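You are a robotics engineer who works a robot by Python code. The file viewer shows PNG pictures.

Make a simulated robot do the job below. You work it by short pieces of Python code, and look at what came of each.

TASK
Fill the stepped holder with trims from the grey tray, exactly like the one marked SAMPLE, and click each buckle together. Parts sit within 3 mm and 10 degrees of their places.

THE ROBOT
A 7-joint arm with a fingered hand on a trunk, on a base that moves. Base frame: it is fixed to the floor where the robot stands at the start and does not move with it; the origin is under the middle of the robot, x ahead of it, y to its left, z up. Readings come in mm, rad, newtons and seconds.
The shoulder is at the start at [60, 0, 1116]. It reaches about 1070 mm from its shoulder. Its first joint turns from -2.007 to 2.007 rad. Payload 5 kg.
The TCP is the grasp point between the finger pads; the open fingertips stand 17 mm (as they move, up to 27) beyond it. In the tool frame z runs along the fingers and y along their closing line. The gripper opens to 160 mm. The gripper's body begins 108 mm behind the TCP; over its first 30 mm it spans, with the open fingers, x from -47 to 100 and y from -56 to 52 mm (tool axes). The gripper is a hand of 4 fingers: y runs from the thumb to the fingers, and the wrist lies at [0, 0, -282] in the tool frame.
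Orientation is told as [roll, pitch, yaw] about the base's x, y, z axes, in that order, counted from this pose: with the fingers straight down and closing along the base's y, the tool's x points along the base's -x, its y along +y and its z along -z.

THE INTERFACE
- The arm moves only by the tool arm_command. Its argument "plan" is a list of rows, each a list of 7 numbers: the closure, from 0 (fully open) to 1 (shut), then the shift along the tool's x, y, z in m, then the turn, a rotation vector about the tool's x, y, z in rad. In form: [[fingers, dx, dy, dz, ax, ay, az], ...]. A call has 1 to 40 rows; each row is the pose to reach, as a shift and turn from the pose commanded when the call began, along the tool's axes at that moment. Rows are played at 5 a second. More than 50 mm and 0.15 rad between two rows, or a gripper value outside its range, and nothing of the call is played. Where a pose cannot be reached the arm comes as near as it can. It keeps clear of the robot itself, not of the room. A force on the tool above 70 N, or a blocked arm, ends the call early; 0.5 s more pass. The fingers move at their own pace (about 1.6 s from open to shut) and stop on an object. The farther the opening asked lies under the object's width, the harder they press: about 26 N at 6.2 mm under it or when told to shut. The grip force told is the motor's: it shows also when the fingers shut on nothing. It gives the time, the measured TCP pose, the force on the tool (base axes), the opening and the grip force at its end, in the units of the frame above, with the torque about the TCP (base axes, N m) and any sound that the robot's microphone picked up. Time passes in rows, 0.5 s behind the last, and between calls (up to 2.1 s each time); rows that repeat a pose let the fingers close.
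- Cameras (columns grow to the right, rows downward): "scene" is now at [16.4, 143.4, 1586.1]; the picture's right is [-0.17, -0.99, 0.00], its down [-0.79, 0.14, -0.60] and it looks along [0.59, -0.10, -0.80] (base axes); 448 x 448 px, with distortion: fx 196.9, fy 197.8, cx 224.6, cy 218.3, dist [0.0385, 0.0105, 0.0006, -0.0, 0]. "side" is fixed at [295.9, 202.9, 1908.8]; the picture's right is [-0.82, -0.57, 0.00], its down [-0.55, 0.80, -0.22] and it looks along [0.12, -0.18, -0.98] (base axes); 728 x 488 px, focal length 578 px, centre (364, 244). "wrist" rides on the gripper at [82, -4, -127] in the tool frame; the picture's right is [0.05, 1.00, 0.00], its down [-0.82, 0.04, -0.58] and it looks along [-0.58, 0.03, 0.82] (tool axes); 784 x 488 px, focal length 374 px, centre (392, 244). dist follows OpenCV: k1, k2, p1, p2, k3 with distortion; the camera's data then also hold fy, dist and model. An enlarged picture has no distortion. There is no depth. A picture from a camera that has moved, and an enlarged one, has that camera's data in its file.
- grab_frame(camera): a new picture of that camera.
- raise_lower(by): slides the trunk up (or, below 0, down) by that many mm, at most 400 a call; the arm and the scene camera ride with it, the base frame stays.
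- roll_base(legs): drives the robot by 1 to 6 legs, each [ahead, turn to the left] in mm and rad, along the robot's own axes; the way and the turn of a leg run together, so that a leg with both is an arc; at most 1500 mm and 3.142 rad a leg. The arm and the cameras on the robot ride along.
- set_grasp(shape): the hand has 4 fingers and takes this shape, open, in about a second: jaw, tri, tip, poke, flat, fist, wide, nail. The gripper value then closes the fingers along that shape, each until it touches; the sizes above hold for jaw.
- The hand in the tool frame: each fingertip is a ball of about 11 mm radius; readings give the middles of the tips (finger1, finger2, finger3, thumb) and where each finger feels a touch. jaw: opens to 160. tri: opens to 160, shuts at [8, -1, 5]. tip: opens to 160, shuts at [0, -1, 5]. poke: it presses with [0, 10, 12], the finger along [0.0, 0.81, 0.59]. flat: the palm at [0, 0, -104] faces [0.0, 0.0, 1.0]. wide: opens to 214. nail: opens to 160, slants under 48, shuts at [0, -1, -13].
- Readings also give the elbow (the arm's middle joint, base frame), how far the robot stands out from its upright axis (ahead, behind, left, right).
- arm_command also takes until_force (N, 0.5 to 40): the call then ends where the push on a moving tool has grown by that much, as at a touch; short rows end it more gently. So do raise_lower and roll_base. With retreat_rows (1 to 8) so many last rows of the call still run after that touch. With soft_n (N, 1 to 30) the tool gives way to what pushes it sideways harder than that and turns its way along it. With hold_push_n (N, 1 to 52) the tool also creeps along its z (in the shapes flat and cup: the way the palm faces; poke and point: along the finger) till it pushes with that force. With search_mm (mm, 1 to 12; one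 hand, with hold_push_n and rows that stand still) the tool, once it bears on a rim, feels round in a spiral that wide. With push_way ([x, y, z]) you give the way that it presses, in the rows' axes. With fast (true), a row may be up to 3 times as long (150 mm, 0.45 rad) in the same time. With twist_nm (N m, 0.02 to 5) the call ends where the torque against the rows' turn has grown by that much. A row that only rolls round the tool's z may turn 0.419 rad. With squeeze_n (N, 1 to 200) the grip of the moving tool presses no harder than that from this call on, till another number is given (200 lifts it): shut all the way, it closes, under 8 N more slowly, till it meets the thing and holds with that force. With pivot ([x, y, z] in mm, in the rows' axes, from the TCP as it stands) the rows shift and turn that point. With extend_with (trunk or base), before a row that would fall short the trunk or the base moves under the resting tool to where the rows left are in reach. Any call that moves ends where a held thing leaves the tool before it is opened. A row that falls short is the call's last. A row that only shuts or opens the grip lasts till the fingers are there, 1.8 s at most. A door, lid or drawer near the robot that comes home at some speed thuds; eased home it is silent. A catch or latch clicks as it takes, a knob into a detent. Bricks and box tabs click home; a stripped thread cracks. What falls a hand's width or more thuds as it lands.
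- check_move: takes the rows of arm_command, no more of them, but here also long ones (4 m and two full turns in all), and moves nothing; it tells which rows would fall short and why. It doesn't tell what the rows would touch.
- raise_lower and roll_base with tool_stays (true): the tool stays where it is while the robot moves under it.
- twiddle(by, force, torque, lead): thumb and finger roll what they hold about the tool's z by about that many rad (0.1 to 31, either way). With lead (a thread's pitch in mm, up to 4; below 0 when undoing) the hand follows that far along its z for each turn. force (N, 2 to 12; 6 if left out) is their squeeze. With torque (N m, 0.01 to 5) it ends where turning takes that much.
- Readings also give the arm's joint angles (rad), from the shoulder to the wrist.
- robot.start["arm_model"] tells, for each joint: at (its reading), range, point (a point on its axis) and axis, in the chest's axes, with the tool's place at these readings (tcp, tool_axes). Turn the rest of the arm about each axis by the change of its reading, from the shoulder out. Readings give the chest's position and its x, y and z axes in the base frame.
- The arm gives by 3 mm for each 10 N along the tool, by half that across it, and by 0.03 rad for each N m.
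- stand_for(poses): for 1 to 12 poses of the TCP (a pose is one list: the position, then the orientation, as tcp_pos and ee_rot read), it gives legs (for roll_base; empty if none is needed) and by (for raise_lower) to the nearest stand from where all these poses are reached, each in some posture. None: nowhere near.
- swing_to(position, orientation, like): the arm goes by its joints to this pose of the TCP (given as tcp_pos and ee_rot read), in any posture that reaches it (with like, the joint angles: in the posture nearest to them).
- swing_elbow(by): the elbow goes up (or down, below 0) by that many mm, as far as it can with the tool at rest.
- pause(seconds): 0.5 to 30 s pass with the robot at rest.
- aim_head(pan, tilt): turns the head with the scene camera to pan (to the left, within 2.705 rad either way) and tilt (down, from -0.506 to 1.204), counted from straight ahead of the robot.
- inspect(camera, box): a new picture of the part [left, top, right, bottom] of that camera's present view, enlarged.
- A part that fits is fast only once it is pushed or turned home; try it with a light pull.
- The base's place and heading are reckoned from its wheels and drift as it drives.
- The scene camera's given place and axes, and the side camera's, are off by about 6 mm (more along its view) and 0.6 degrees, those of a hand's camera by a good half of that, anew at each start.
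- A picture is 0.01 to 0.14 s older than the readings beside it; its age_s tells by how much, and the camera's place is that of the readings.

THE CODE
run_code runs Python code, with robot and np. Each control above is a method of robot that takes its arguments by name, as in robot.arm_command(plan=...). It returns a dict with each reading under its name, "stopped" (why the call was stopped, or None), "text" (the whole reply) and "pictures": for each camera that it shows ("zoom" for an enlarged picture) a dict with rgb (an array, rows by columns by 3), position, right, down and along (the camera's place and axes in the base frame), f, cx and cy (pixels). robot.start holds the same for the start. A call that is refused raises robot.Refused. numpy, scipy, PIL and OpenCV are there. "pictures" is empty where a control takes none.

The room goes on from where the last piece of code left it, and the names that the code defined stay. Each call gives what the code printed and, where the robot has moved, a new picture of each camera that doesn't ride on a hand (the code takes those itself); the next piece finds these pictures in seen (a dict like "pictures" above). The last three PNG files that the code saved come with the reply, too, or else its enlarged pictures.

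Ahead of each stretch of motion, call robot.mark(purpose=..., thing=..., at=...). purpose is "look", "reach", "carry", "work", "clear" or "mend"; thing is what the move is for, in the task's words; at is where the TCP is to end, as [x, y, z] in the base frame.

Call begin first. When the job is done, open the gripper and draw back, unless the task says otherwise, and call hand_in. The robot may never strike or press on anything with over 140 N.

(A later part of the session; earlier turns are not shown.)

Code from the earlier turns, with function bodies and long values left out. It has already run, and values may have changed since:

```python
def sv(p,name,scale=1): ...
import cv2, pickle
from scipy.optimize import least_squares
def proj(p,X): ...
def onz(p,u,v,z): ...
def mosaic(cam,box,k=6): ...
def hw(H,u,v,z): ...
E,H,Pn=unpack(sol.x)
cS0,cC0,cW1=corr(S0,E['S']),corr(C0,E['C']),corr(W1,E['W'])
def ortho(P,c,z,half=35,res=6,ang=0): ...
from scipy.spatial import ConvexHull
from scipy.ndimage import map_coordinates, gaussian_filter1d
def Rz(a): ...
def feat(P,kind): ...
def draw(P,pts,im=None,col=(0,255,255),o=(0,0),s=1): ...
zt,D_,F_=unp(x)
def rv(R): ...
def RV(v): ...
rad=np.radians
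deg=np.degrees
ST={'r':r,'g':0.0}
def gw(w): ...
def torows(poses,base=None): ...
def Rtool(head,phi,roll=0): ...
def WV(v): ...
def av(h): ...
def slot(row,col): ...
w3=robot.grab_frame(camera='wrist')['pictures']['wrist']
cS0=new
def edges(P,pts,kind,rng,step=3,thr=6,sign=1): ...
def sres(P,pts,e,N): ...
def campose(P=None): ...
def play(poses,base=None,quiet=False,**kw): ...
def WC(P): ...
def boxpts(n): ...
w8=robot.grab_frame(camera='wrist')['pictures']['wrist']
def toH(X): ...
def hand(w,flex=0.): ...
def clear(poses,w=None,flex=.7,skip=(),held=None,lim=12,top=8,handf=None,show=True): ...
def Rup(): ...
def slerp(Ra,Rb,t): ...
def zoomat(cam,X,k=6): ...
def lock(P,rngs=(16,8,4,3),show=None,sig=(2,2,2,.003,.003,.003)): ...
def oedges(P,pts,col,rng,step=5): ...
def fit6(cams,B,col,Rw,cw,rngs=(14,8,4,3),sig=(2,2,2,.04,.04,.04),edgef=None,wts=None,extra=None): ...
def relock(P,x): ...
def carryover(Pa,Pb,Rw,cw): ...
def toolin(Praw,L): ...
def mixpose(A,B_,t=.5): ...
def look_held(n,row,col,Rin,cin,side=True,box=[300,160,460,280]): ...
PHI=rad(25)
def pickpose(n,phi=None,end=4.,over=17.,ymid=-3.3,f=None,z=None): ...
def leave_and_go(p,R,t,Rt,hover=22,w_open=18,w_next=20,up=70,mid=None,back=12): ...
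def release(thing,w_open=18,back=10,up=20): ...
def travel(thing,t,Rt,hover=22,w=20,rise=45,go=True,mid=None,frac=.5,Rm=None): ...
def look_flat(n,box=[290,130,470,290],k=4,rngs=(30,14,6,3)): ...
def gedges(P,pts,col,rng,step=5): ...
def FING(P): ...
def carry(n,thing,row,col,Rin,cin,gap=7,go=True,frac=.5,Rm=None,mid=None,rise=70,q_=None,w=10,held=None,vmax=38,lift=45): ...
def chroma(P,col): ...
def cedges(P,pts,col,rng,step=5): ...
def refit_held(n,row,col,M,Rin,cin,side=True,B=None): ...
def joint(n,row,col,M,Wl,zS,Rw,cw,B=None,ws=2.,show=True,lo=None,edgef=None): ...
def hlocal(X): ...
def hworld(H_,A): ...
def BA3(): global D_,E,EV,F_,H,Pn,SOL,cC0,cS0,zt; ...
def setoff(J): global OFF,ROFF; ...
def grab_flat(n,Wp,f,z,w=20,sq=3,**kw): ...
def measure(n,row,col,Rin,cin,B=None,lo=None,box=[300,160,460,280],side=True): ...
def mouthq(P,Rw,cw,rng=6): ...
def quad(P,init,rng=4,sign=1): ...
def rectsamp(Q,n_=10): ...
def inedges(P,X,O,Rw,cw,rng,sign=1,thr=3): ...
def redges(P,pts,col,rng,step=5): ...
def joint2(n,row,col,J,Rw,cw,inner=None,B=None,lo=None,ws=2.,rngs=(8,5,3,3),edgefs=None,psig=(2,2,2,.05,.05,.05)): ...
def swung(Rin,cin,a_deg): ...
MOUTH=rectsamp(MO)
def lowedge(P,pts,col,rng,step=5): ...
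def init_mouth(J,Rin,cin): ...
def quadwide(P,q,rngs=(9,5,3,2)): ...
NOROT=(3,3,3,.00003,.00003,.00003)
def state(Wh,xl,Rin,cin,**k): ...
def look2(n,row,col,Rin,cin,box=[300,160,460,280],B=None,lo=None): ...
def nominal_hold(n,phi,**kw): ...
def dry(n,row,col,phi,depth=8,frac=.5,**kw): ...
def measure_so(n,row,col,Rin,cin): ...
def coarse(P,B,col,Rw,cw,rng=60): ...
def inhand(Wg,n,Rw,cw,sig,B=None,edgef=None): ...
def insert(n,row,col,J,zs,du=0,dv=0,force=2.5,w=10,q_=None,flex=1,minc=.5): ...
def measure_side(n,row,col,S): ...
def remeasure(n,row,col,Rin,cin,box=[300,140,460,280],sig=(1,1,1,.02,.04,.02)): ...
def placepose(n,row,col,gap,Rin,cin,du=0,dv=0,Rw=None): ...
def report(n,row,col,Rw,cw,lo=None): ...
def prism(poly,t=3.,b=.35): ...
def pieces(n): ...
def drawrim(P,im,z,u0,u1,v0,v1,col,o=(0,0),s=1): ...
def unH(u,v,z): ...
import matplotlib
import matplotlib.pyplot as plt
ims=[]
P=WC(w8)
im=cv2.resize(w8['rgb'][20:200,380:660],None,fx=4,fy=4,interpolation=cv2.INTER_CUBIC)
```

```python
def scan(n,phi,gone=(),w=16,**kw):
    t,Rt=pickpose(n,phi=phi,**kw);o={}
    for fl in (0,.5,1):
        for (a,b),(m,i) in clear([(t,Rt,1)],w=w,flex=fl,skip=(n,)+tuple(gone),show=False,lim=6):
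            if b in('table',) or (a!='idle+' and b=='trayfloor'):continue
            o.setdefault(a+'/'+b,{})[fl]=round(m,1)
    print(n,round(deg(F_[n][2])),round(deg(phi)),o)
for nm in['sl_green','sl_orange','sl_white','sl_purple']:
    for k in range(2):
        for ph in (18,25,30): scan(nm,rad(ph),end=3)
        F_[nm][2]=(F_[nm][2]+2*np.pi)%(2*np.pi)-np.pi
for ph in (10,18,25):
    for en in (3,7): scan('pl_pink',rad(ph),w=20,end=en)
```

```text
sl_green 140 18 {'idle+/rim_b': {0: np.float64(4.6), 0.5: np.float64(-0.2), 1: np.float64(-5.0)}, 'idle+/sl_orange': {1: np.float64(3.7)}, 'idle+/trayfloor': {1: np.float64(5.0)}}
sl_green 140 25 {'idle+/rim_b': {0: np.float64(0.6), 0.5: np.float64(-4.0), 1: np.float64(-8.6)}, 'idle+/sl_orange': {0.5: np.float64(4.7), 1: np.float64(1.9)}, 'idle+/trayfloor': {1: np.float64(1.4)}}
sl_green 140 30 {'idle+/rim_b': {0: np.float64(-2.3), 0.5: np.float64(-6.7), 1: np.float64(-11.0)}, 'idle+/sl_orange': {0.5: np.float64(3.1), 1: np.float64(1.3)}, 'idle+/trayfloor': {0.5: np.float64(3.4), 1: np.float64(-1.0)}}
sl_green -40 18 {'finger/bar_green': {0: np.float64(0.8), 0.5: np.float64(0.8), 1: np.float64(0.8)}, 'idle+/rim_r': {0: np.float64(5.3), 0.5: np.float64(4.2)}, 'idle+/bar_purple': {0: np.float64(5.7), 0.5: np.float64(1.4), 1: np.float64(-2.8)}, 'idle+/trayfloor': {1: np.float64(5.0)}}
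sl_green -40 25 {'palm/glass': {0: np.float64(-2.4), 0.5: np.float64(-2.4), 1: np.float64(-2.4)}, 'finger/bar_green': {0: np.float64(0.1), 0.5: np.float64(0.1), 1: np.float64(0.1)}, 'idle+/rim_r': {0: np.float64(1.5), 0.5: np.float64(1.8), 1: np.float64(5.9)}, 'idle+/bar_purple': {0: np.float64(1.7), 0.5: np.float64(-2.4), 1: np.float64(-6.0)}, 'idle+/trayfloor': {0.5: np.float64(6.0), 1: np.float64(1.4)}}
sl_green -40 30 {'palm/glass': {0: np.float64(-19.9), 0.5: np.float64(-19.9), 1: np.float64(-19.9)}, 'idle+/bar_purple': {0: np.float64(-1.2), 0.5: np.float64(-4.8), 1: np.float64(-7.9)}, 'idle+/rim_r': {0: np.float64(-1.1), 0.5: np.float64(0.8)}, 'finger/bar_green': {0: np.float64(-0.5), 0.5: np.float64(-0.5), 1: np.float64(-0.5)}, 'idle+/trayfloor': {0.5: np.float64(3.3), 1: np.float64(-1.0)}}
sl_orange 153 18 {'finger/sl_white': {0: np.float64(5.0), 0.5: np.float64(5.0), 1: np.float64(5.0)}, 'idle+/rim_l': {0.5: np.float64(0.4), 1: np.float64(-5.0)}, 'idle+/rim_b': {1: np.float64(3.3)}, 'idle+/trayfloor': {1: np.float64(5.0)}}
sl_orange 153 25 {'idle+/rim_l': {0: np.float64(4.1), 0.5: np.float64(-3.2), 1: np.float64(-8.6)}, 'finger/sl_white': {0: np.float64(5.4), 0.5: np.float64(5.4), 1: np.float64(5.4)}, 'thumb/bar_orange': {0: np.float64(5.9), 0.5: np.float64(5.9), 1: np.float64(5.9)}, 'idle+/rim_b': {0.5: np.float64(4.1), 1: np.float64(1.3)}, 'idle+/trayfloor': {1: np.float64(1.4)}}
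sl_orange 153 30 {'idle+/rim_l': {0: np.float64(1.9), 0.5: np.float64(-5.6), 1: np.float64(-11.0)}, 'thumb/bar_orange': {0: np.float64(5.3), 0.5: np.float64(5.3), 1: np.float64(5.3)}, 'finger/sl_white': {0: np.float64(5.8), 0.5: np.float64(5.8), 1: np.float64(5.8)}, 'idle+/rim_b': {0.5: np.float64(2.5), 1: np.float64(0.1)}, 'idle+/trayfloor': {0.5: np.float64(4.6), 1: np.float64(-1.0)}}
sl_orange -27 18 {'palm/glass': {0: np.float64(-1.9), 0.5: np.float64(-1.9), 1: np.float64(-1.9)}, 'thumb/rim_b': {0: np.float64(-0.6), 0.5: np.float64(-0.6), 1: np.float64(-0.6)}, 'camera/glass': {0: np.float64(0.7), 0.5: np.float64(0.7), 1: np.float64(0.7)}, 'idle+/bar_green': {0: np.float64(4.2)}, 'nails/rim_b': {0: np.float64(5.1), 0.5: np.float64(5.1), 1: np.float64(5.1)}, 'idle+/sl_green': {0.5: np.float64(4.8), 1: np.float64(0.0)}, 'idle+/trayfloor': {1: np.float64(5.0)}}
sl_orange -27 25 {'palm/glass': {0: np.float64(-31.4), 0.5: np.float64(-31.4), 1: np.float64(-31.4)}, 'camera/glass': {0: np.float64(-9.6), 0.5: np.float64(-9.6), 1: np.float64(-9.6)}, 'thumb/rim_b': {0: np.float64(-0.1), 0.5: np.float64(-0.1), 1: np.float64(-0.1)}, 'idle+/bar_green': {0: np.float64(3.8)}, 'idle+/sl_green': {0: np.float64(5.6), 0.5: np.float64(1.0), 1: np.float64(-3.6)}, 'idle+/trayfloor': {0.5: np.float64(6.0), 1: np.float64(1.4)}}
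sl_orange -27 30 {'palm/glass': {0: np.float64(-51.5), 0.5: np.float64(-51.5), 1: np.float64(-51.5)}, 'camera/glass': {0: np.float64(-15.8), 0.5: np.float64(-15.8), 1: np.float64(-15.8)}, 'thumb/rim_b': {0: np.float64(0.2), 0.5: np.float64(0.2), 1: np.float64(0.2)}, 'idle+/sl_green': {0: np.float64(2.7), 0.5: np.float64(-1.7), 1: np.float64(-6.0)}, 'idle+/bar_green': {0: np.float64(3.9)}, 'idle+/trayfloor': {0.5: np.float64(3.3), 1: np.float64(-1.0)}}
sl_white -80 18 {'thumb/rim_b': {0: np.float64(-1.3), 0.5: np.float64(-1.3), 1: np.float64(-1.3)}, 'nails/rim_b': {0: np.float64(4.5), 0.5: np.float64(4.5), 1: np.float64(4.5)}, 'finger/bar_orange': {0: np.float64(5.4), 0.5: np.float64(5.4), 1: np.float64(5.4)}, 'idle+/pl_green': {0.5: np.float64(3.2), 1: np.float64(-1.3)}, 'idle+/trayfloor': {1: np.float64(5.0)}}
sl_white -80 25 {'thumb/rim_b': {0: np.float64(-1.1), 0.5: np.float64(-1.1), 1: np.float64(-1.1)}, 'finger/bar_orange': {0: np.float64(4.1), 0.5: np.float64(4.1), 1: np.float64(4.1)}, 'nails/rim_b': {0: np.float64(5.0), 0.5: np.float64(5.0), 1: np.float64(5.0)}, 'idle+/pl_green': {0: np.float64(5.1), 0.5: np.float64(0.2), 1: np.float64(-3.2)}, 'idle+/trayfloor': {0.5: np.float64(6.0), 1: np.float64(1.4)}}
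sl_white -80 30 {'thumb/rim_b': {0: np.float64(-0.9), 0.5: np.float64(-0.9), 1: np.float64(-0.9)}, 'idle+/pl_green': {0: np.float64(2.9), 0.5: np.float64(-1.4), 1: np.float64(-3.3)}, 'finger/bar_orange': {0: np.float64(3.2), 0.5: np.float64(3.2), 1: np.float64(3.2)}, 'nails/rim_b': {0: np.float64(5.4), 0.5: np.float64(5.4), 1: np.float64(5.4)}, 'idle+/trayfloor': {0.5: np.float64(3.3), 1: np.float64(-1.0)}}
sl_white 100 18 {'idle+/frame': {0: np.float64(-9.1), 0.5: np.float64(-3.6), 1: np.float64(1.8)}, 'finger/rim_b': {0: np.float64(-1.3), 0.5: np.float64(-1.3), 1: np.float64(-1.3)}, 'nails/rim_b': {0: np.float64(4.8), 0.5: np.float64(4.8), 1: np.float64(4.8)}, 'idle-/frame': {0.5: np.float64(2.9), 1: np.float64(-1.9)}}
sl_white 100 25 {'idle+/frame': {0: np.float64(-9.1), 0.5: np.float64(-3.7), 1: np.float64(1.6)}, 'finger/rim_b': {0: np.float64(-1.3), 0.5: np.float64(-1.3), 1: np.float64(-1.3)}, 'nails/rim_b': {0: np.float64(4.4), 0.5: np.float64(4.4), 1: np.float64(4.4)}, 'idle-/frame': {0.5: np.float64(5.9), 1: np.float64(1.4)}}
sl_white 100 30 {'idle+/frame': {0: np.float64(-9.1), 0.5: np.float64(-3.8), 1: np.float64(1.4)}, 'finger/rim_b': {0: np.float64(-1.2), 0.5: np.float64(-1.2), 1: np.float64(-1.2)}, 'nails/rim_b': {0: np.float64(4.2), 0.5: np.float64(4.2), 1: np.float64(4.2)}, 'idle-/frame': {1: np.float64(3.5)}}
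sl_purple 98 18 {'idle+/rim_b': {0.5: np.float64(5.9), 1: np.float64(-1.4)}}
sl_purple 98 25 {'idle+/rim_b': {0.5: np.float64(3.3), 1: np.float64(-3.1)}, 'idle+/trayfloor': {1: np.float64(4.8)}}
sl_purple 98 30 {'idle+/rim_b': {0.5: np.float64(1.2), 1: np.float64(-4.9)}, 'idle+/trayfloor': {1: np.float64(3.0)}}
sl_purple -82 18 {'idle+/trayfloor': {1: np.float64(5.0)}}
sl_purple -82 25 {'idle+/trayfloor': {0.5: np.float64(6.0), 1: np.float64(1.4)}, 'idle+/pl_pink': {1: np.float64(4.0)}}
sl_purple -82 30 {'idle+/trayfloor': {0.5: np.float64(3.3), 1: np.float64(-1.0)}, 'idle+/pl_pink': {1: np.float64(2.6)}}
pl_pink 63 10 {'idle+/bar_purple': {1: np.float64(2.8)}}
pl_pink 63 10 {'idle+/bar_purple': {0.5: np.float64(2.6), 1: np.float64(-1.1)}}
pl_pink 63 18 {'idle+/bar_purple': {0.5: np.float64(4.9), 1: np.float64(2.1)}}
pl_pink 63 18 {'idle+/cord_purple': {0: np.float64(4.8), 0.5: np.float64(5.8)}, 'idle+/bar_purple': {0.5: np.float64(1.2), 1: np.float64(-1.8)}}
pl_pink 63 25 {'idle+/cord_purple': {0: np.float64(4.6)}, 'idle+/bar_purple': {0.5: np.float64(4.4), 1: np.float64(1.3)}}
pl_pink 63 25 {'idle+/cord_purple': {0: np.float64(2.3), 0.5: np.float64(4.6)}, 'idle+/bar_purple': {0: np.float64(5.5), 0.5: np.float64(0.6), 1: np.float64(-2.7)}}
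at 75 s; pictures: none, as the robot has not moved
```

```python
def Rlean(roll,lean):
    """upright part, rolled (right-hand end up) and leaning back, in degrees"""
    u=av(H['yaw']);v=av(H['yaw']+np.pi/2);return RV(-u*rad(roll))@RV(v*rad(lean))@Rup()
n='sl_green';print(deg(F_[n][2]))
def fmt(o,k=5): return ', '.join('%s/%s %.1f'%(a,b,m) for (a,b),(m,i) in o[:k])
for ph in (25,30):
    t,Rt,Ri,ci=nominal_hold(n,rad(ph),end=2.5)
    for ro,le in[(0,0),(3,0),(3,5),(4,8),(0,10)]:
        q,Q=placepose(n,2,0,-3.5,Ri,ci,Rw=Rlean(ro,le));print(ph,ro,le,fmt(clear([(q,Q,1)],w=8,flex=.5,skip=(n,),show=False)))
Mx=np.diag([-1.,1,1])
def mirror_hold(n,phi,end=3,over=17,ymid=-3.2):
    f=F_[n];d=D_[n[:2]];R=Rtool(f[2]+np.pi,-phi);t=np.r_[f[:2],zt+2*d[2]+over]+av(f[2])*(d[0]-end)-R[:,1]*ymid
    return t,R,R.T@Rz(f[2]),(np.r_[f[:2],zt+d[2]]-t)@R
for n,col in[('sl_green',0),('sl_orange',1)]:
    for ph in (25,30):
        t,Rt,Ri,ci=mirror_hold(n,rad(ph));q,Q=placepose(n,2,col,-4,Ri,ci)
        print(n,ph,'pick',fmt(clear([(t,Rt,1)],w=16,flex=.5,skip=(n,),show=False),6),'\n   place',fmt(clear([(q,Q,1)],w=8,flex=.5,skip=(n,),show=False),6))
```

```text
139.76282690515103
25 0 0 idle-/step3 -6.4, nails/step2 3.0, thumb/step2 3.4, finger/step2 4.5, idle-/step2 7.9
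25 3 0 idle-/step3 -0.0, nails/step2 2.3, thumb/step2 2.7, finger/step2 5.4, idle-/step2 7.9
25 3 5 nails/step2 2.9, idle-/step3 3.5, thumb/step2 4.0, finger/step2 6.6, idle-/step2 8.4
25 4 8 nails/step2 2.9, thumb/step2 4.4, finger/step2 7.5, idle-/step3 7.7, idle-/step2 9.6
25 0 10 idle-/step3 0.6, nails/step2 3.9, thumb/step2 5.9, finger/step2 6.7, idle-/step2 7.7
30 0 0 idle-/step3 -4.5, nails/step2 1.9, thumb/step2 3.1, finger/step2 4.0, idle-/step2 9.9
30 3 0 nails/step2 1.2, idle-/step3 1.9, thumb/step2 2.4, finger/step2 5.0, idle-/step2 10.0
30 3 5 nails/step2 1.9, thumb/step2 3.7, idle-/step3 5.6, finger/step2 6.2, idle-/step2 10.7
30 4 8 nails/step2 2.0, thumb/step2 4.1, finger/step2 7.1, idle-/step3 9.9
30 0 10 idle-/step3 2.9, nails/step2 3.0, thumb/step2 5.6, finger/step2 6.3, idle-/step2 9.6
sl_green 25 pick idle-/pl_pink -2.8, nails/trayfloor 1.6, nails/table 5.5, thumb/trayfloor 5.6, finger/trayfloor 5.8, idle-/trayfloor 6.0 
   place idle+/sampleparts4 -5.4, idle+/sample3 -1.6, nails/step2 2.0, thumb/step2 2.4, finger/step2 3.5, idle+/sample4 4.4
sl_green 30 pick idle-/pl_pink -4.9, nails/trayfloor 1.8, idle-/trayfloor 3.3, nails/table 5.7, thumb/trayfloor 5.7, finger/trayfloor 6.1 
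   place idle+/sampleparts4 -6.5, nails/step2 0.9, idle+/sample3 1.0, thumb/step2 2.1, finger/step2 3.1, idle+/sample4 6.3
sl_orange 25 pick nails/trayfloor 1.6, nails/table 5.5, thumb/trayfloor 5.6, finger/trayfloor 5.8, idle-/trayfloor 6.0, thumb/sl_white 7.0 
   place nails/step2 2.0, thumb/step2 2.4, finger/step2 3.5, idle+/step3 11.0
sl_orange 30 pick nails/trayfloor 1.8, idle-/trayfloor 3.3, nails/table 5.7, thumb/trayfloor 5.7, finger/trayfloor 6.1, idle-/pl_green 6.7 
   place nails/step2 0.9, thumb/step2 2.1, finger/step2 3.0
at 75 s; pictures: none, as the robot has not moved
```

```python
def pickpose(n,phi=None,end=4.,over=17.,ymid=-3.2,f=None,z=None,roll=0.):
    phi=PHI if phi is None else phi;f=F_[n] if f is None else f;d=D_[n[:2]];R=Rtool(f[2],phi)
    off=av(f[2])*(d[0]-end)+[0,0,over]-R[:,1]*ymid;T=RV(-av(f[2])*rad(roll));piv=av(f[2])*(d[0]-end)+[0,0,-2.]
    return np.r_[f[:2],(zt if z is None else z)+2*d[2]]+piv+T@(off-piv),T@R
def pfit(P,n,Rw,cw,sig,rngs=(16,10,5,4),edgef=None,show='fit.png',wts=None):
    """pose of a part made of convex pieces, from its outline"""
    col=n.split('_')[1];chroma(P,col);feat(P,'lum');Bs=pieces(n);x=np.zeros(6);edgef=edgef or cedges
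    pose=lambda x:(Rw@RV(x[3:]),cw+Rw@x[:3])
    def pts(x,B):R_,c_=pose(x);return B@R_.T+c_
    for rng in rngs:
        ED=[]
        for i,B in enumerate(Bs):
            e,N=edgef(P,pts(x,B),col,rng if i==0 else min(rng,10))
            if len(e) and len(Bs)>1:
                ok=np.ones(len(e),bool)
                for j,B2 in enumerate(Bs):
                    if j!=i:
                        uv=proj(P,pts(x,B2));hq=ConvexHull(uv).equations;ok&=((e+3*N[:,:2])@hq[:,:2].T+hq[:,2]).max(1)>2
                e,N=e[ok],N[ok]
            if len(e):ED.append((B,e,N))
        s=least_squares(lambda x:np.concatenate([sres(P,pts(x,B),e,N) for B,e,N in ED]+[x/np.array(sig)*2]),x,loss='soft_l1' if rng>6 else 'cauchy',f_scale=1,x_scale='jac');x=s.x
    print('pfit n',[len(a[1]) for a in ED],'med',np.median(np.abs(s.fun)).round(2),'shift',x[:3].round(2),deg(x[3:]).round(2))
    if show:
        im=P['rgb'].copy()
        for B in Bs:draw(P,pts(x,B),im)
        for B,e,N in ED:
            for q in e:cv2.circle(im,tuple(np.round(q).astype(int)),1,(255,255,0),-1)
        sv(im,show)
    return pose(x)
def look_flat(n,box=[290,130,470,290],k=4):
    Wp=mosaic('wrist',box,k=k);col=n[3:];chroma(Wp,col);FING(Wp);feat(Wp,'lum');P=WC(Wp);f=F_[n];d=D_[n[:2]]
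    Rw,cw=Rz(f[2]),np.r_[f[:2],zt+d[2]]
    if col!='white':
        c2,dd=coarse(P,boxpts(n),col,Rw,cw,rng=45);u,v=proj(P,c2)[0];cw=onz(P,u,v,cw[2])
    Rw,cw=pfit(P,n,Rw,cw,(3,3,1.5,.001,.001,.1),edgef=gedges,show='a.png',rngs=(14,8,4,3))
    x=np.r_[cw[:2],np.arctan2(Rw[1,0],Rw[0,0]),cw[2]-d[2]];print('  from map',(x[:2]-f[:2]).round(2),round(deg((x[2]-f[2]+np.pi)%(2*np.pi)-np.pi),2),'z',round(x[3]-zt,2));return Wp,x
n='pl_orange';KW=dict(phi=rad(20),over=17.4,end=5)
t,Rt=pickpose(n,**KW);dry(n,1,0,depth=22,**KW)
r=travel('orange buckle plug',t,Rt)
if r: Wp,x=look_flat(n)
```

```text
pl_orange 20 every row is in reach
  clear: nails/trayfloor 6.9@0, idle+/rim_f 7.3@0, nails/table 10.7@0, thumb/trayfloor 10.7@0
  clear: nails/so_purple 2.9@0, thumb/so_purple 6.7@0, finger/so_purple 7.1@0
  clear: > 12
   17 every row is in reach
time_s: 80.0 | tcp_pos: [495.4, 77.5, 914.8] | ee_rot: [0.002, -0.347, 1.896] | wrist_force: [0.1, 0.7, -0.1] | ft_torque: [0.0, -0.03, 0.0] | width: 18.6 | grip_force: 0.1 | fingertips: [[30.1, 124.7, -15.7], [0.3, 20.3, 6.4], [-30.2, 125.0, -15.3], [-0.6, -23.1, 3.7]] | joint angles: [1.047, 0.984, 1.361, 2.054, 2.719, -1.175, 0.667] | joints allow a turn about the tool's z of: [2.443, -3.665]
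   rows 17 miss [ 2.55 -0.3   0.95] [-0.15  0.06  0.33] stopped None
pfit n [143, 40, 25, 35] med 0.42 shift [1.72 0.01 1.15] [ 0.   -0.02  0.07]
  from map [-0.11  3.3 ] 0.07 z 1.15
at 80 s; pictures: scene, side, a.png
```

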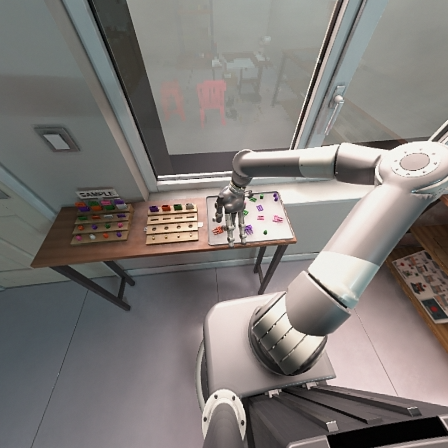

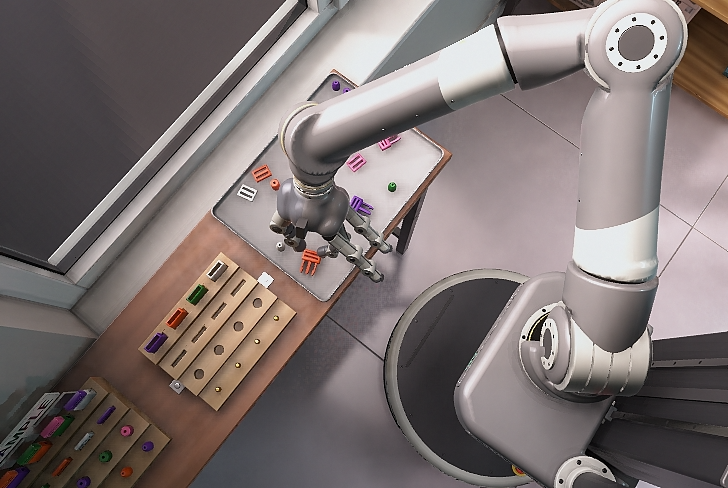

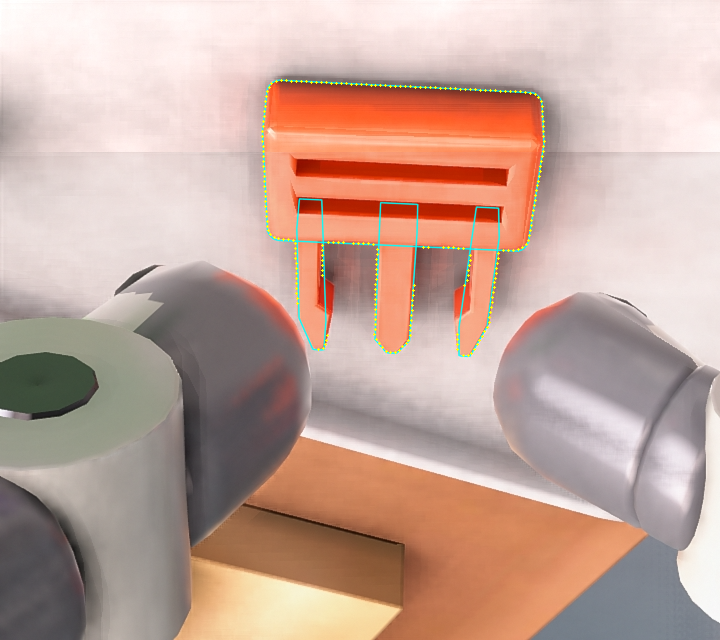

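```python
def grab_flat(n,Wp,x,w=20,sq=3,**kw):
    f,z=x[:3],x[3];p,R=campose(Wp);t,Rt=pickpose(n,f=f,z=z,**kw);g=gw(w)
    ps=[(p+(t-p)*[a,a,b],slerp(R,Rt,a),g) for a,b in[(.6,.25),(1,.55),(1,.82),(1,.96),(1,1)]]+[(t,Rt,g),(t,Rt,1.)]
    r_=play(ps,(p,R),squeeze_n=sq)
    Wg=mosaic('wrist',[300,160,460,280],k=6);p2,R2=campose(Wg);d=D_[n[:2]]
    Ri,ci=Rt.T@Rz(f[2]),(np.r_[f[:2],z+d[2]]-t)@Rt
    Rin,cin=inhand2(Wg,n,Ri,ci,(1.5,1.5,1.,.006,.01,.06),edgef=cedges if 'white' not in n else gedges,show='g.png')
    print('  in hand off plan (a,w,n)',((cin-ci)@Ri).round(2),deg(rv(Ri.T@Rin)).round(2))
    tc=r_.get('touch');ok=bool(tc and tc[1] and tc[3] and abs((tc[1][1]-tc[3][1])-2*d[1])<3)
    print('  held' if ok else '  NOT HELD AS PLANNED');return Rin,cin,Wg,ok
def inhand2(Wg,n,Ri,ci,sig,edgef=None,show='fit.png',co=True):
    col=n.split('_')[1];chroma(Wg,col);FING(Wg);feat(Wg,'lum');P=WC(Wg);p2,R2=campose(Wg);Rw,cw=R2@Ri,p2+R2@ci
    if co: cw,d=coarse(P,boxpts(n),col,Rw,cw,rng=50);print('  coarse',d,end=' ')
    Rw,cw=pfit(P,n,Rw,cw,sig,edgef=edgef,show=show);return R2.T@Rw,(cw-p2)@R2
Rin,cin,Wg,ok=grab_flat(n,Wp,x,**KW)
def look_place(n,row,col,Rin,cin,box=[300,160,460,300],sig=(.8,.8,.8,.02,.05,.02),edgef=None,co=False):
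    Wl=mosaic('wrist',[0,130,620,488] if col>=2 else [100,130,720,488],k=2.5);Ll,xl=lock(Wl,sig=NOROT,show='lock.png')
    Wh=mosaic('wrist',box,k=6);Ri,ci=inhand2(Wh,n,Rin,cin,sig,edgef=edgef,co=co)
    S=state(Wh,xl,Ri,ci,Wl=Wl);S['f'],S['e']=report(n,row,col,S['Rw'],S['cw']);zS=zoomat('side',S['cw']);S['zS']=zS
    b=cv2.resize(zS['rgb'][134:354,244:504],None,fx=4,fy=4,interpolation=cv2.INTER_CUBIC)
    for B in pieces(n):draw(zS,B@S['Rw'].T+S['cw'],b,o=np.array([244,134]),s=4)
    sv(b,'side.png');return S
if ok:
    r=carry(n,'orange buckle plug',1,0,Rin,cin,gap=7,rise=80)
    if r: J=look_place(n,1,0,Rin,cin)
```

```text
time_s: 82.3 | tcp_pos: [492.1, 80.7, 890.7] | ee_rot: [0.0, -0.349, 1.887] | wrist_force: [-0.6, 0.4, -0.1] | mean force: [-0.04, -0.04, 0.16] | ft_torque: [0.04, -0.04, 0.0] | width: 9.3 | grip_force: 3.2 | fingertips: [[29.6, 118.7, -10.3], [0.6, 16.3, 6.6], [-30.0, 118.3, -8.5], [-0.1, -17.1, 3.9]] | touch: [-, [2.1, 14.1, 17.5], -, [3.5, -20.1, 19.5]] | joint angles: [1.025, 1.002, 1.318, 2.077, 2.66, -1.114, 0.672] | joints allow a turn about the tool's z of: [2.443, -3.665]
   rows 7 miss [-0.64 -0.4  -2.3 ] [-0.   -0.   -0.29] stopped None
  coarse [0 2] pfit n [151, 42, 17] med 0.46 shift [ 0.44 -0.13  0.05] [-0.47 -0.03  0.28]
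  in hand off plan (a,w,n) [ 0.35 -0.13  0.18] [-0.47 -0.03  0.28]
  held
  clear: > 12
   20 every row is in reach
time_s: 86.7 | tcp_pos: [593.9, 357.4, 983.0] | ee_rot: [-0.017, 1.22, 3.073] | wrist_force: [-0.3, 0.5, -0.7] | ft_torque: [0.02, 0.03, 0.01] | width: 9.5 | grip_force: 3.0 | fingertips: [[29.8, 110.3, -3.1], [0.6, 16.3, 6.6], [-29.6, 113.7, -4.2], [-0.1, -17.1, 3.9]] | touch: [-, [3.0, 14.1, 18.2], -, [4.2, -19.6, 18.9]] | joint angles: [-0.239, 0.803, 0.834, 2.091, 1.515, -1.726, 1.417] | joints allow a turn about the tool's z of: [1.571, -4.363]
   rows 20 miss [ 1.47 -0.62  0.02] [0.06 0.06 0.06] stopped None
lock n 112 med 0.25 [ 1.81  2.11 -0.57] [ 0. -0. -0.]
pfit n [152, 42, 20] med 0.49 shift [-0.24  0.09 -0.33] [-0.42 -0.02  0.16]
foot off slot (u,v,z) [ 0.34 -1.08  7.7 ] tilt about u,v,z [-0.06 -0.03 -0.32]
at 87 s; pictures: scene, side, lock.png, fit.png, side.png
```

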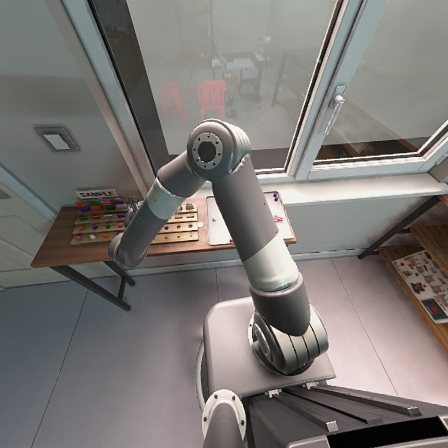

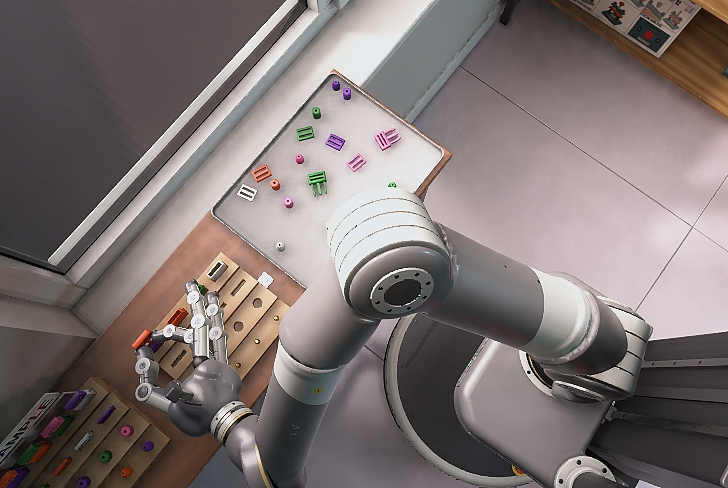

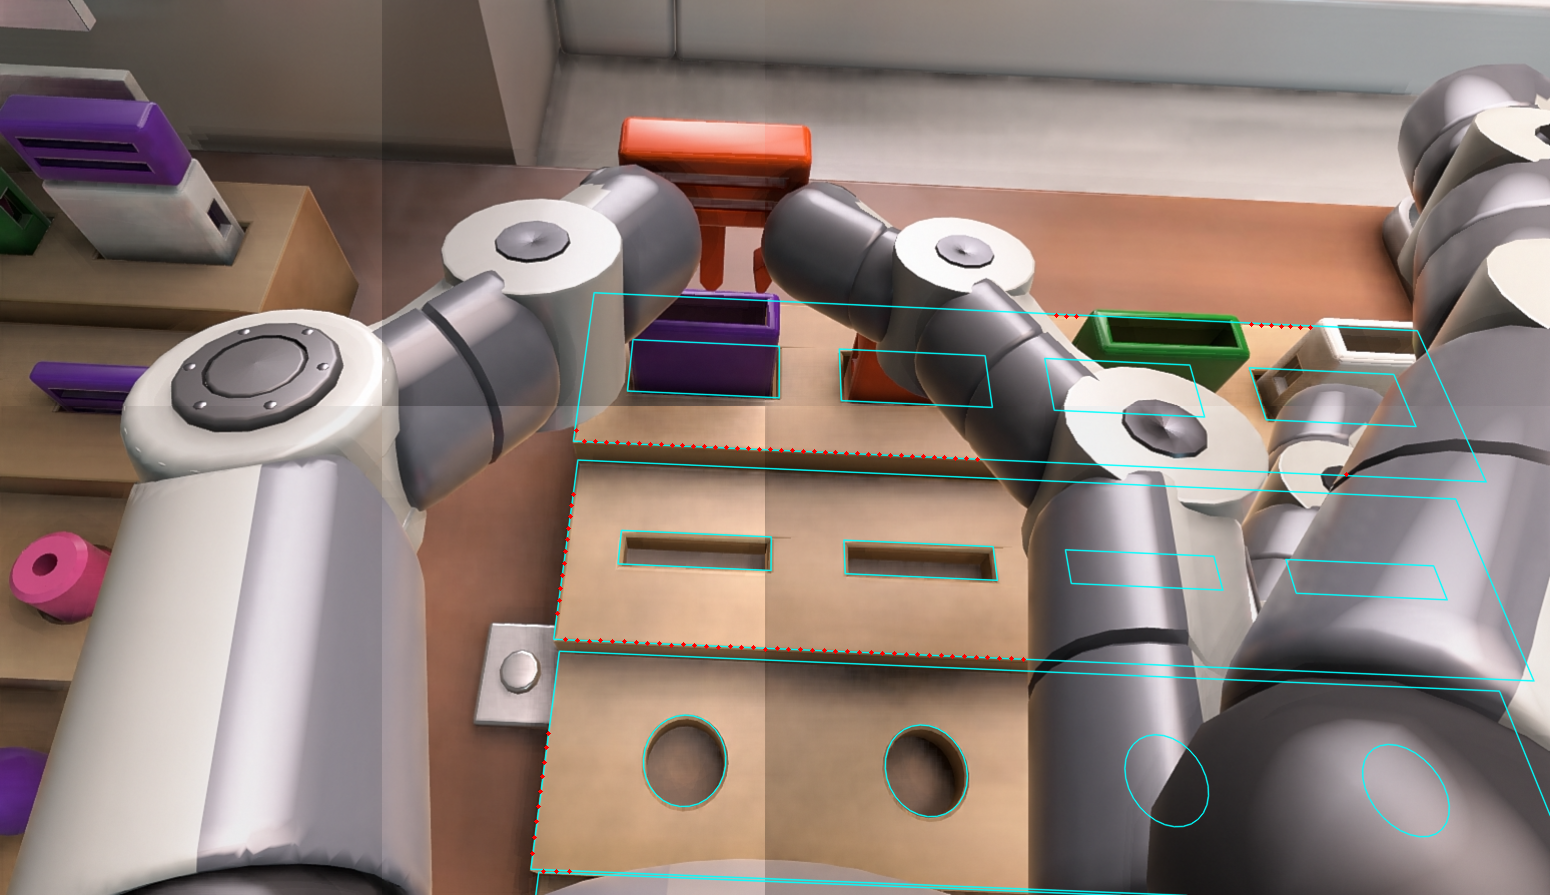

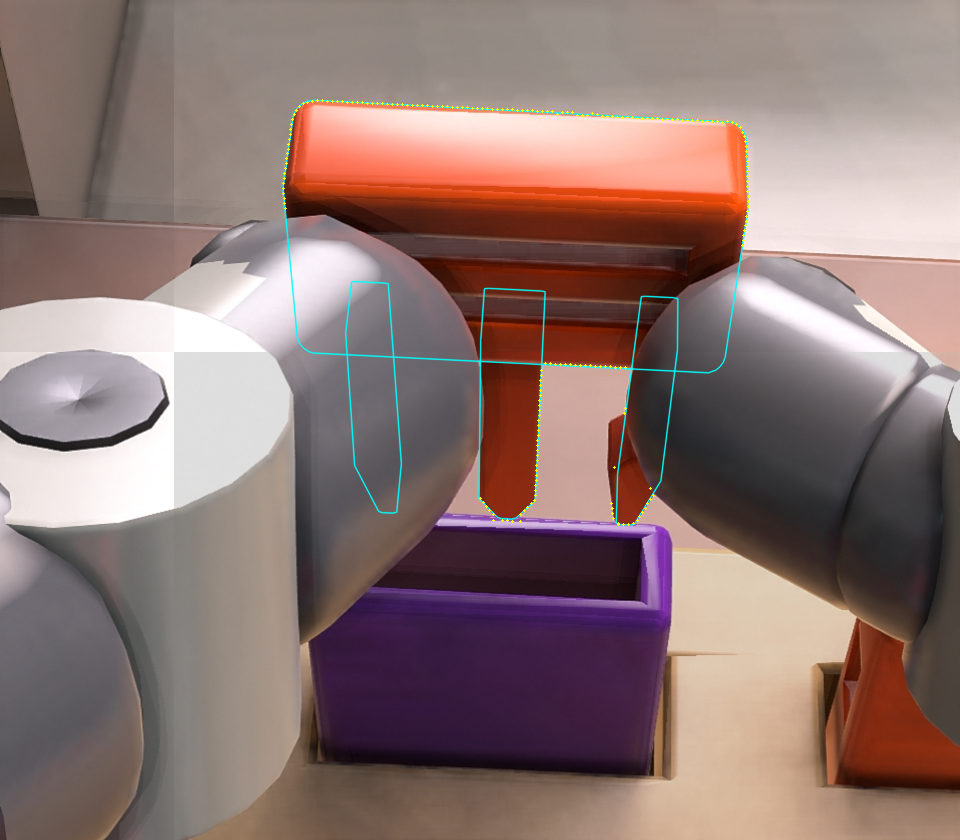

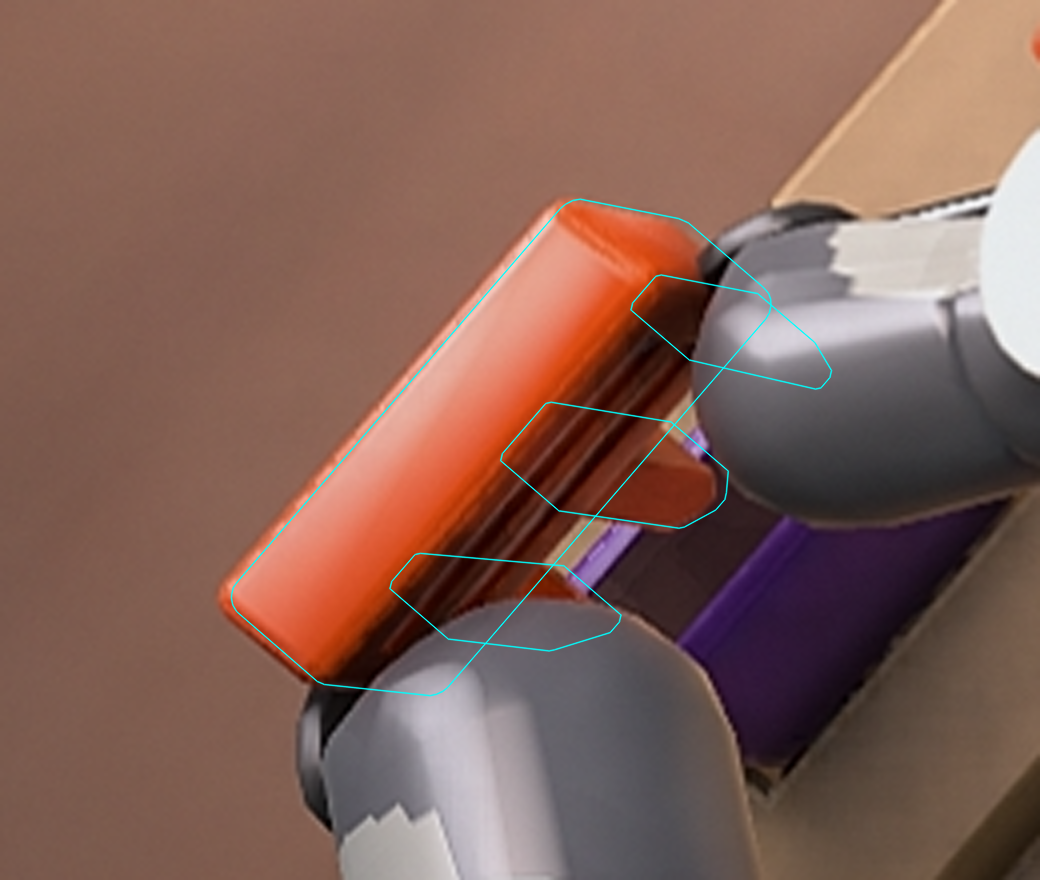

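```python
def mouth_offset(P,col_,rng,which=(0,1,2,3),z=29.5,mask=None):
    """where the socket's mouth lies against its slot, taken at the seated height"""
    feat(P,'lum');Rw0,cw0=Rup(),slot(1,col_)+[0,0,z-20.9];X,O=MOUTH;W=X@Rw0.T+cw0
    ok=np.ones(len(X),bool)
    if mask is not None:
        q=np.round(proj(P,W)).astype(int);ok=~mask[np.clip(q[:,1],0,mask.shape[0]-1),np.clip(q[:,0],0,mask.shape[1]-1)]
    out=O[:,0]@Rw0.T;g=feat(P,'lum');u=av(H['yaw']);v=av(H['yaw']+np.pi/2);res={}
    for nm,d in[('back',u),('front',-u),('left',v),('right',-v)]:
        s=ok&(out@d>.9)
        if s.sum()<2:continue
        ts=np.arange(-rng,rng+.01,.05);prof=np.array([np.mean(map_coordinates(g,proj(P,W[s]+d*t).T[::-1],order=1)) for t in ts]);G=gaussian_filter1d(prof,3,order=1)
        res[nm]=(round(float(ts[G.argmax()]*(d@(u+v))),2),round(float(G.max()*20)),int(s.sum()))
    return res
def covermask(P,S,n,grow=6):
    m=np.zeros(P['rgb'].shape[:2],np.uint8)
    for B in pieces(n):
        uv=proj(P,B@S['Rw'].T+S['cw']);cv2.fillConvexPoly(m,np.round(uv[ConvexHull(uv).vertices]).astype(np.int32),1)
    Hd=hand(10,1)
    for k in Hd:
        for s in Hd[k]:
            c=S['pL']+S['RL']@s[:3];dep=(c-P['position'])@P['along']
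            if dep>25 and k!='camera' and not(k=='palm' and P.get('cam')=='wrist'):cv2.circle(m,tuple(np.round(proj(P,c)[0]).astype(int)),int(s[3]*P['f']/dep),1,-1)
    return cv2.dilate(m,np.ones((grow,grow)))>0
def side_shift(S,n):
    zS=S['zS'];col=n.split('_')[1];chroma(zS,col);feat(zS,'lum');B=boxpts(n);u=av(H['yaw']);v=av(H['yaw']+np.pi/2);x=np.array([.7,.5])
    pts=lambda x:B@S['Rw'].T+S['cw']+u*x[0]+v*x[1]
    for rng in (3,2):
        e,N=edges(zS,pts(x),'rgb',rng,step=3,thr=3);top=pts(x)[N[:,2].astype(int),2]>pts(x)[:,2].max()-4;e,N=e[top],N[top]
        x=least_squares(lambda x:sres(zS,pts(x),e,N),x,loss='soft_l1',f_scale=.5).x
    return x
def plug_rel(S,n,col_):
    mw=mouth_offset(S['Lh'],col_,1.6,mask=covermask(S['Lh'],S,n,12));ms=mouth_offset(S['zS'],col_,1.6,mask=covermask(S['zS'],S,n,5))
    print('mouth wrist',mw,'\nmouth side',ms,'\nplug side shift',side_shift(S,n).round(2))
plug_rel(J,n,0)
```

```text
mouth wrist {'back': (-1.3, 238, 14), 'front': (-1.4, 123, 25), 'right': (0.35, 173, 7)} 
mouth side {'back': (-0.25, 127, 6), 'front': (-0.3, 46, 13)} 
plug side shift [0.57 0.58]
at 87 s; pictures: none, as the robot has not moved
```

```python
def insert(n,row,col,J,zs,du=0,dv=0,force=2.5,w=10,flex=1,minc=.5,Rw=None,skip=()):
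    pL,RL=J['pL'],J['RL'];q,Q=placepose(n,row,col,0,J['Rin'],J['cin'],du=du,dv=dv,Rw=Rw)
    ps=[(q+[0,0,z],Q,1.) for z in zs]
    o=clear(ps,w=w,flex=flex,skip=(n,)+tuple(skip),top=4);c=robot.check_move(plan=torows(ps,(pL,RL)))['text'].split('fingertips at')[0].strip()
    if (o and o[0][1][0]<minc) or not c.startswith('every'): print('NOT MOVED',c);return None
    return play(ps,(pL,RL),until_force=force)
def quick(n,row,col,J,box=[300,160,460,300]):
    """has the part slid in the nails? where is it?"""
    Wl=mosaic('wrist',[0,130,620,488] if col>=2 else [100,130,720,488],k=2.5);Ll,xl=lock(Wl,sig=NOROT)
    Wh=mosaic('wrist',box,k=4);S=state(Wh,xl,J['Rin'],J['cin'],Wl=Wl);report(n,row,col,S['Rw'],S['cw']);a=Wh['rgb'].copy();zS=zoomat('side',S['cw'])
    b=cv2.resize(zS['rgb'][124:364,244:484],(560,560),interpolation=cv2.INTER_CUBIC)
    for B in pieces(n): draw(S['Lh'],B@S['Rw'].T+S['cw'],a);draw(zS,B@S['Rw'].T+S['cw'],b,o=np.array([244,124]),s=560/240)
    sv(np.hstack([a[:560],b]) if a.shape[0]>=560 else a,'a.png',1.15);return S
r=insert(n,1,0,J,(6,3.5,1,-1,-3,-5),du=-.45,dv=.3,force=2)
M=quick(n,1,0,J)
```

```text
clear: > 12
time_s: 88.6 | tcp_pos: [591.6, 361.1, 972.8] | ee_rot: [-0.018, 1.22, 3.084] | wrist_force: [-0.1, -0.4, -0.2] | ft_torque: [0.01, -0.02, 0.01] | width: 9.6 | grip_force: 2.7 | fingertips: [[29.8, 110.3, -3.1], [0.6, 16.3, 6.6], [-29.6, 113.7, -4.2], [-0.1, -17.1, 3.9]] | touch: [-, [2.7, 14.2, 18.1], -, [3.6, -19.6, 19.5]] | joint angles: [-0.253, 0.82, 0.819, 2.091, 1.499, -1.73, 1.435] | joints allow a turn about the tool's z of: [1.571, -4.363] | stopped in row 6: the force on the tool changed by as much as was asked; the commanded pose now lies on the row's line, as far along as the tool got
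   rows 6 miss [0.36 5.16 2.31] [-0.08  0.05  0.32] stopped stopped in row 6: the force on the tool changed by as much as was asked; the commanded pose now lies on the row's line, as far along as the tool got
lock n 122 med 0.47 [3.08 1.53 0.55] [ 0. -0. -0.]
foot off slot (u,v,z) [-1.6   1.7  -3.43] tilt about u,v,z [-0.07  0.01  0.25]
at 89 s; pictures: scene, side, a.png
```

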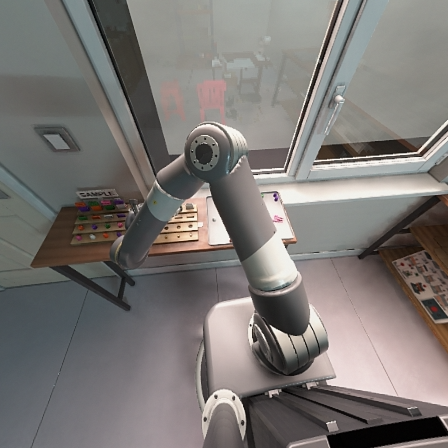

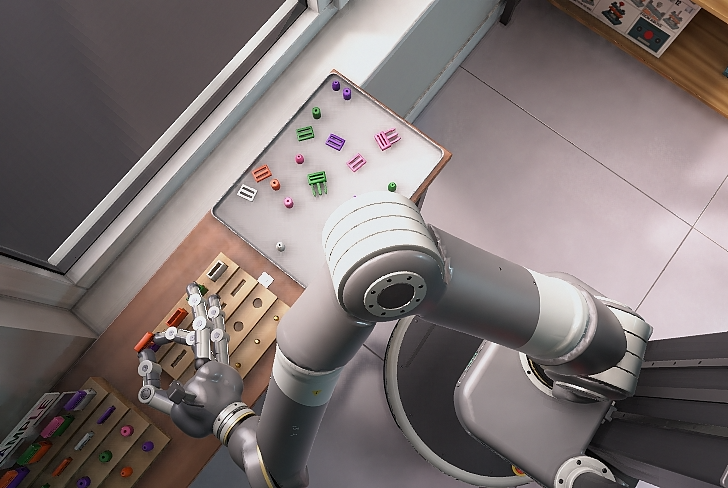

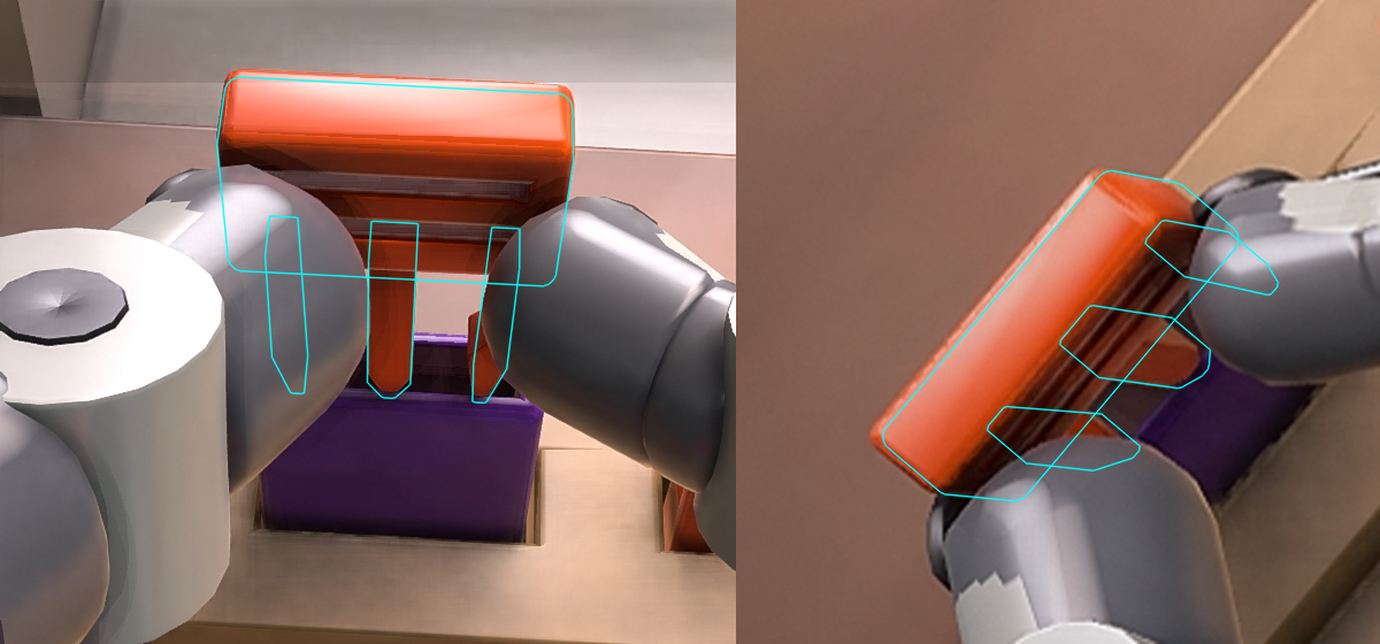

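```python
J=look_place(n,1,0,J['Rin'],J['cin']+J['Rin'][:,0]*1.3);plug_rel(J,n,0)
```

```text
lock n 122 med 0.45 [3.08 1.53 0.55] [ 0. -0. -0.]
pfit n [157, 40, 19] med 0.48 shift [-0.13 -0.07  0.02] [-0.12 -0.16  0.13]
foot off slot (u,v,z) [-1.53  1.56 -2.26] tilt about u,v,z [-0.19 -0.14  0.13]
mouth wrist {'back': (-1.45, 159, 8), 'front': (-1.45, 9, 9)} 
mouth side {'front': (-0.2, 9, 6)} 
plug side shift [0.59 0.55]
at 89 s; pictures: lock.png, fit.png, side.png
```

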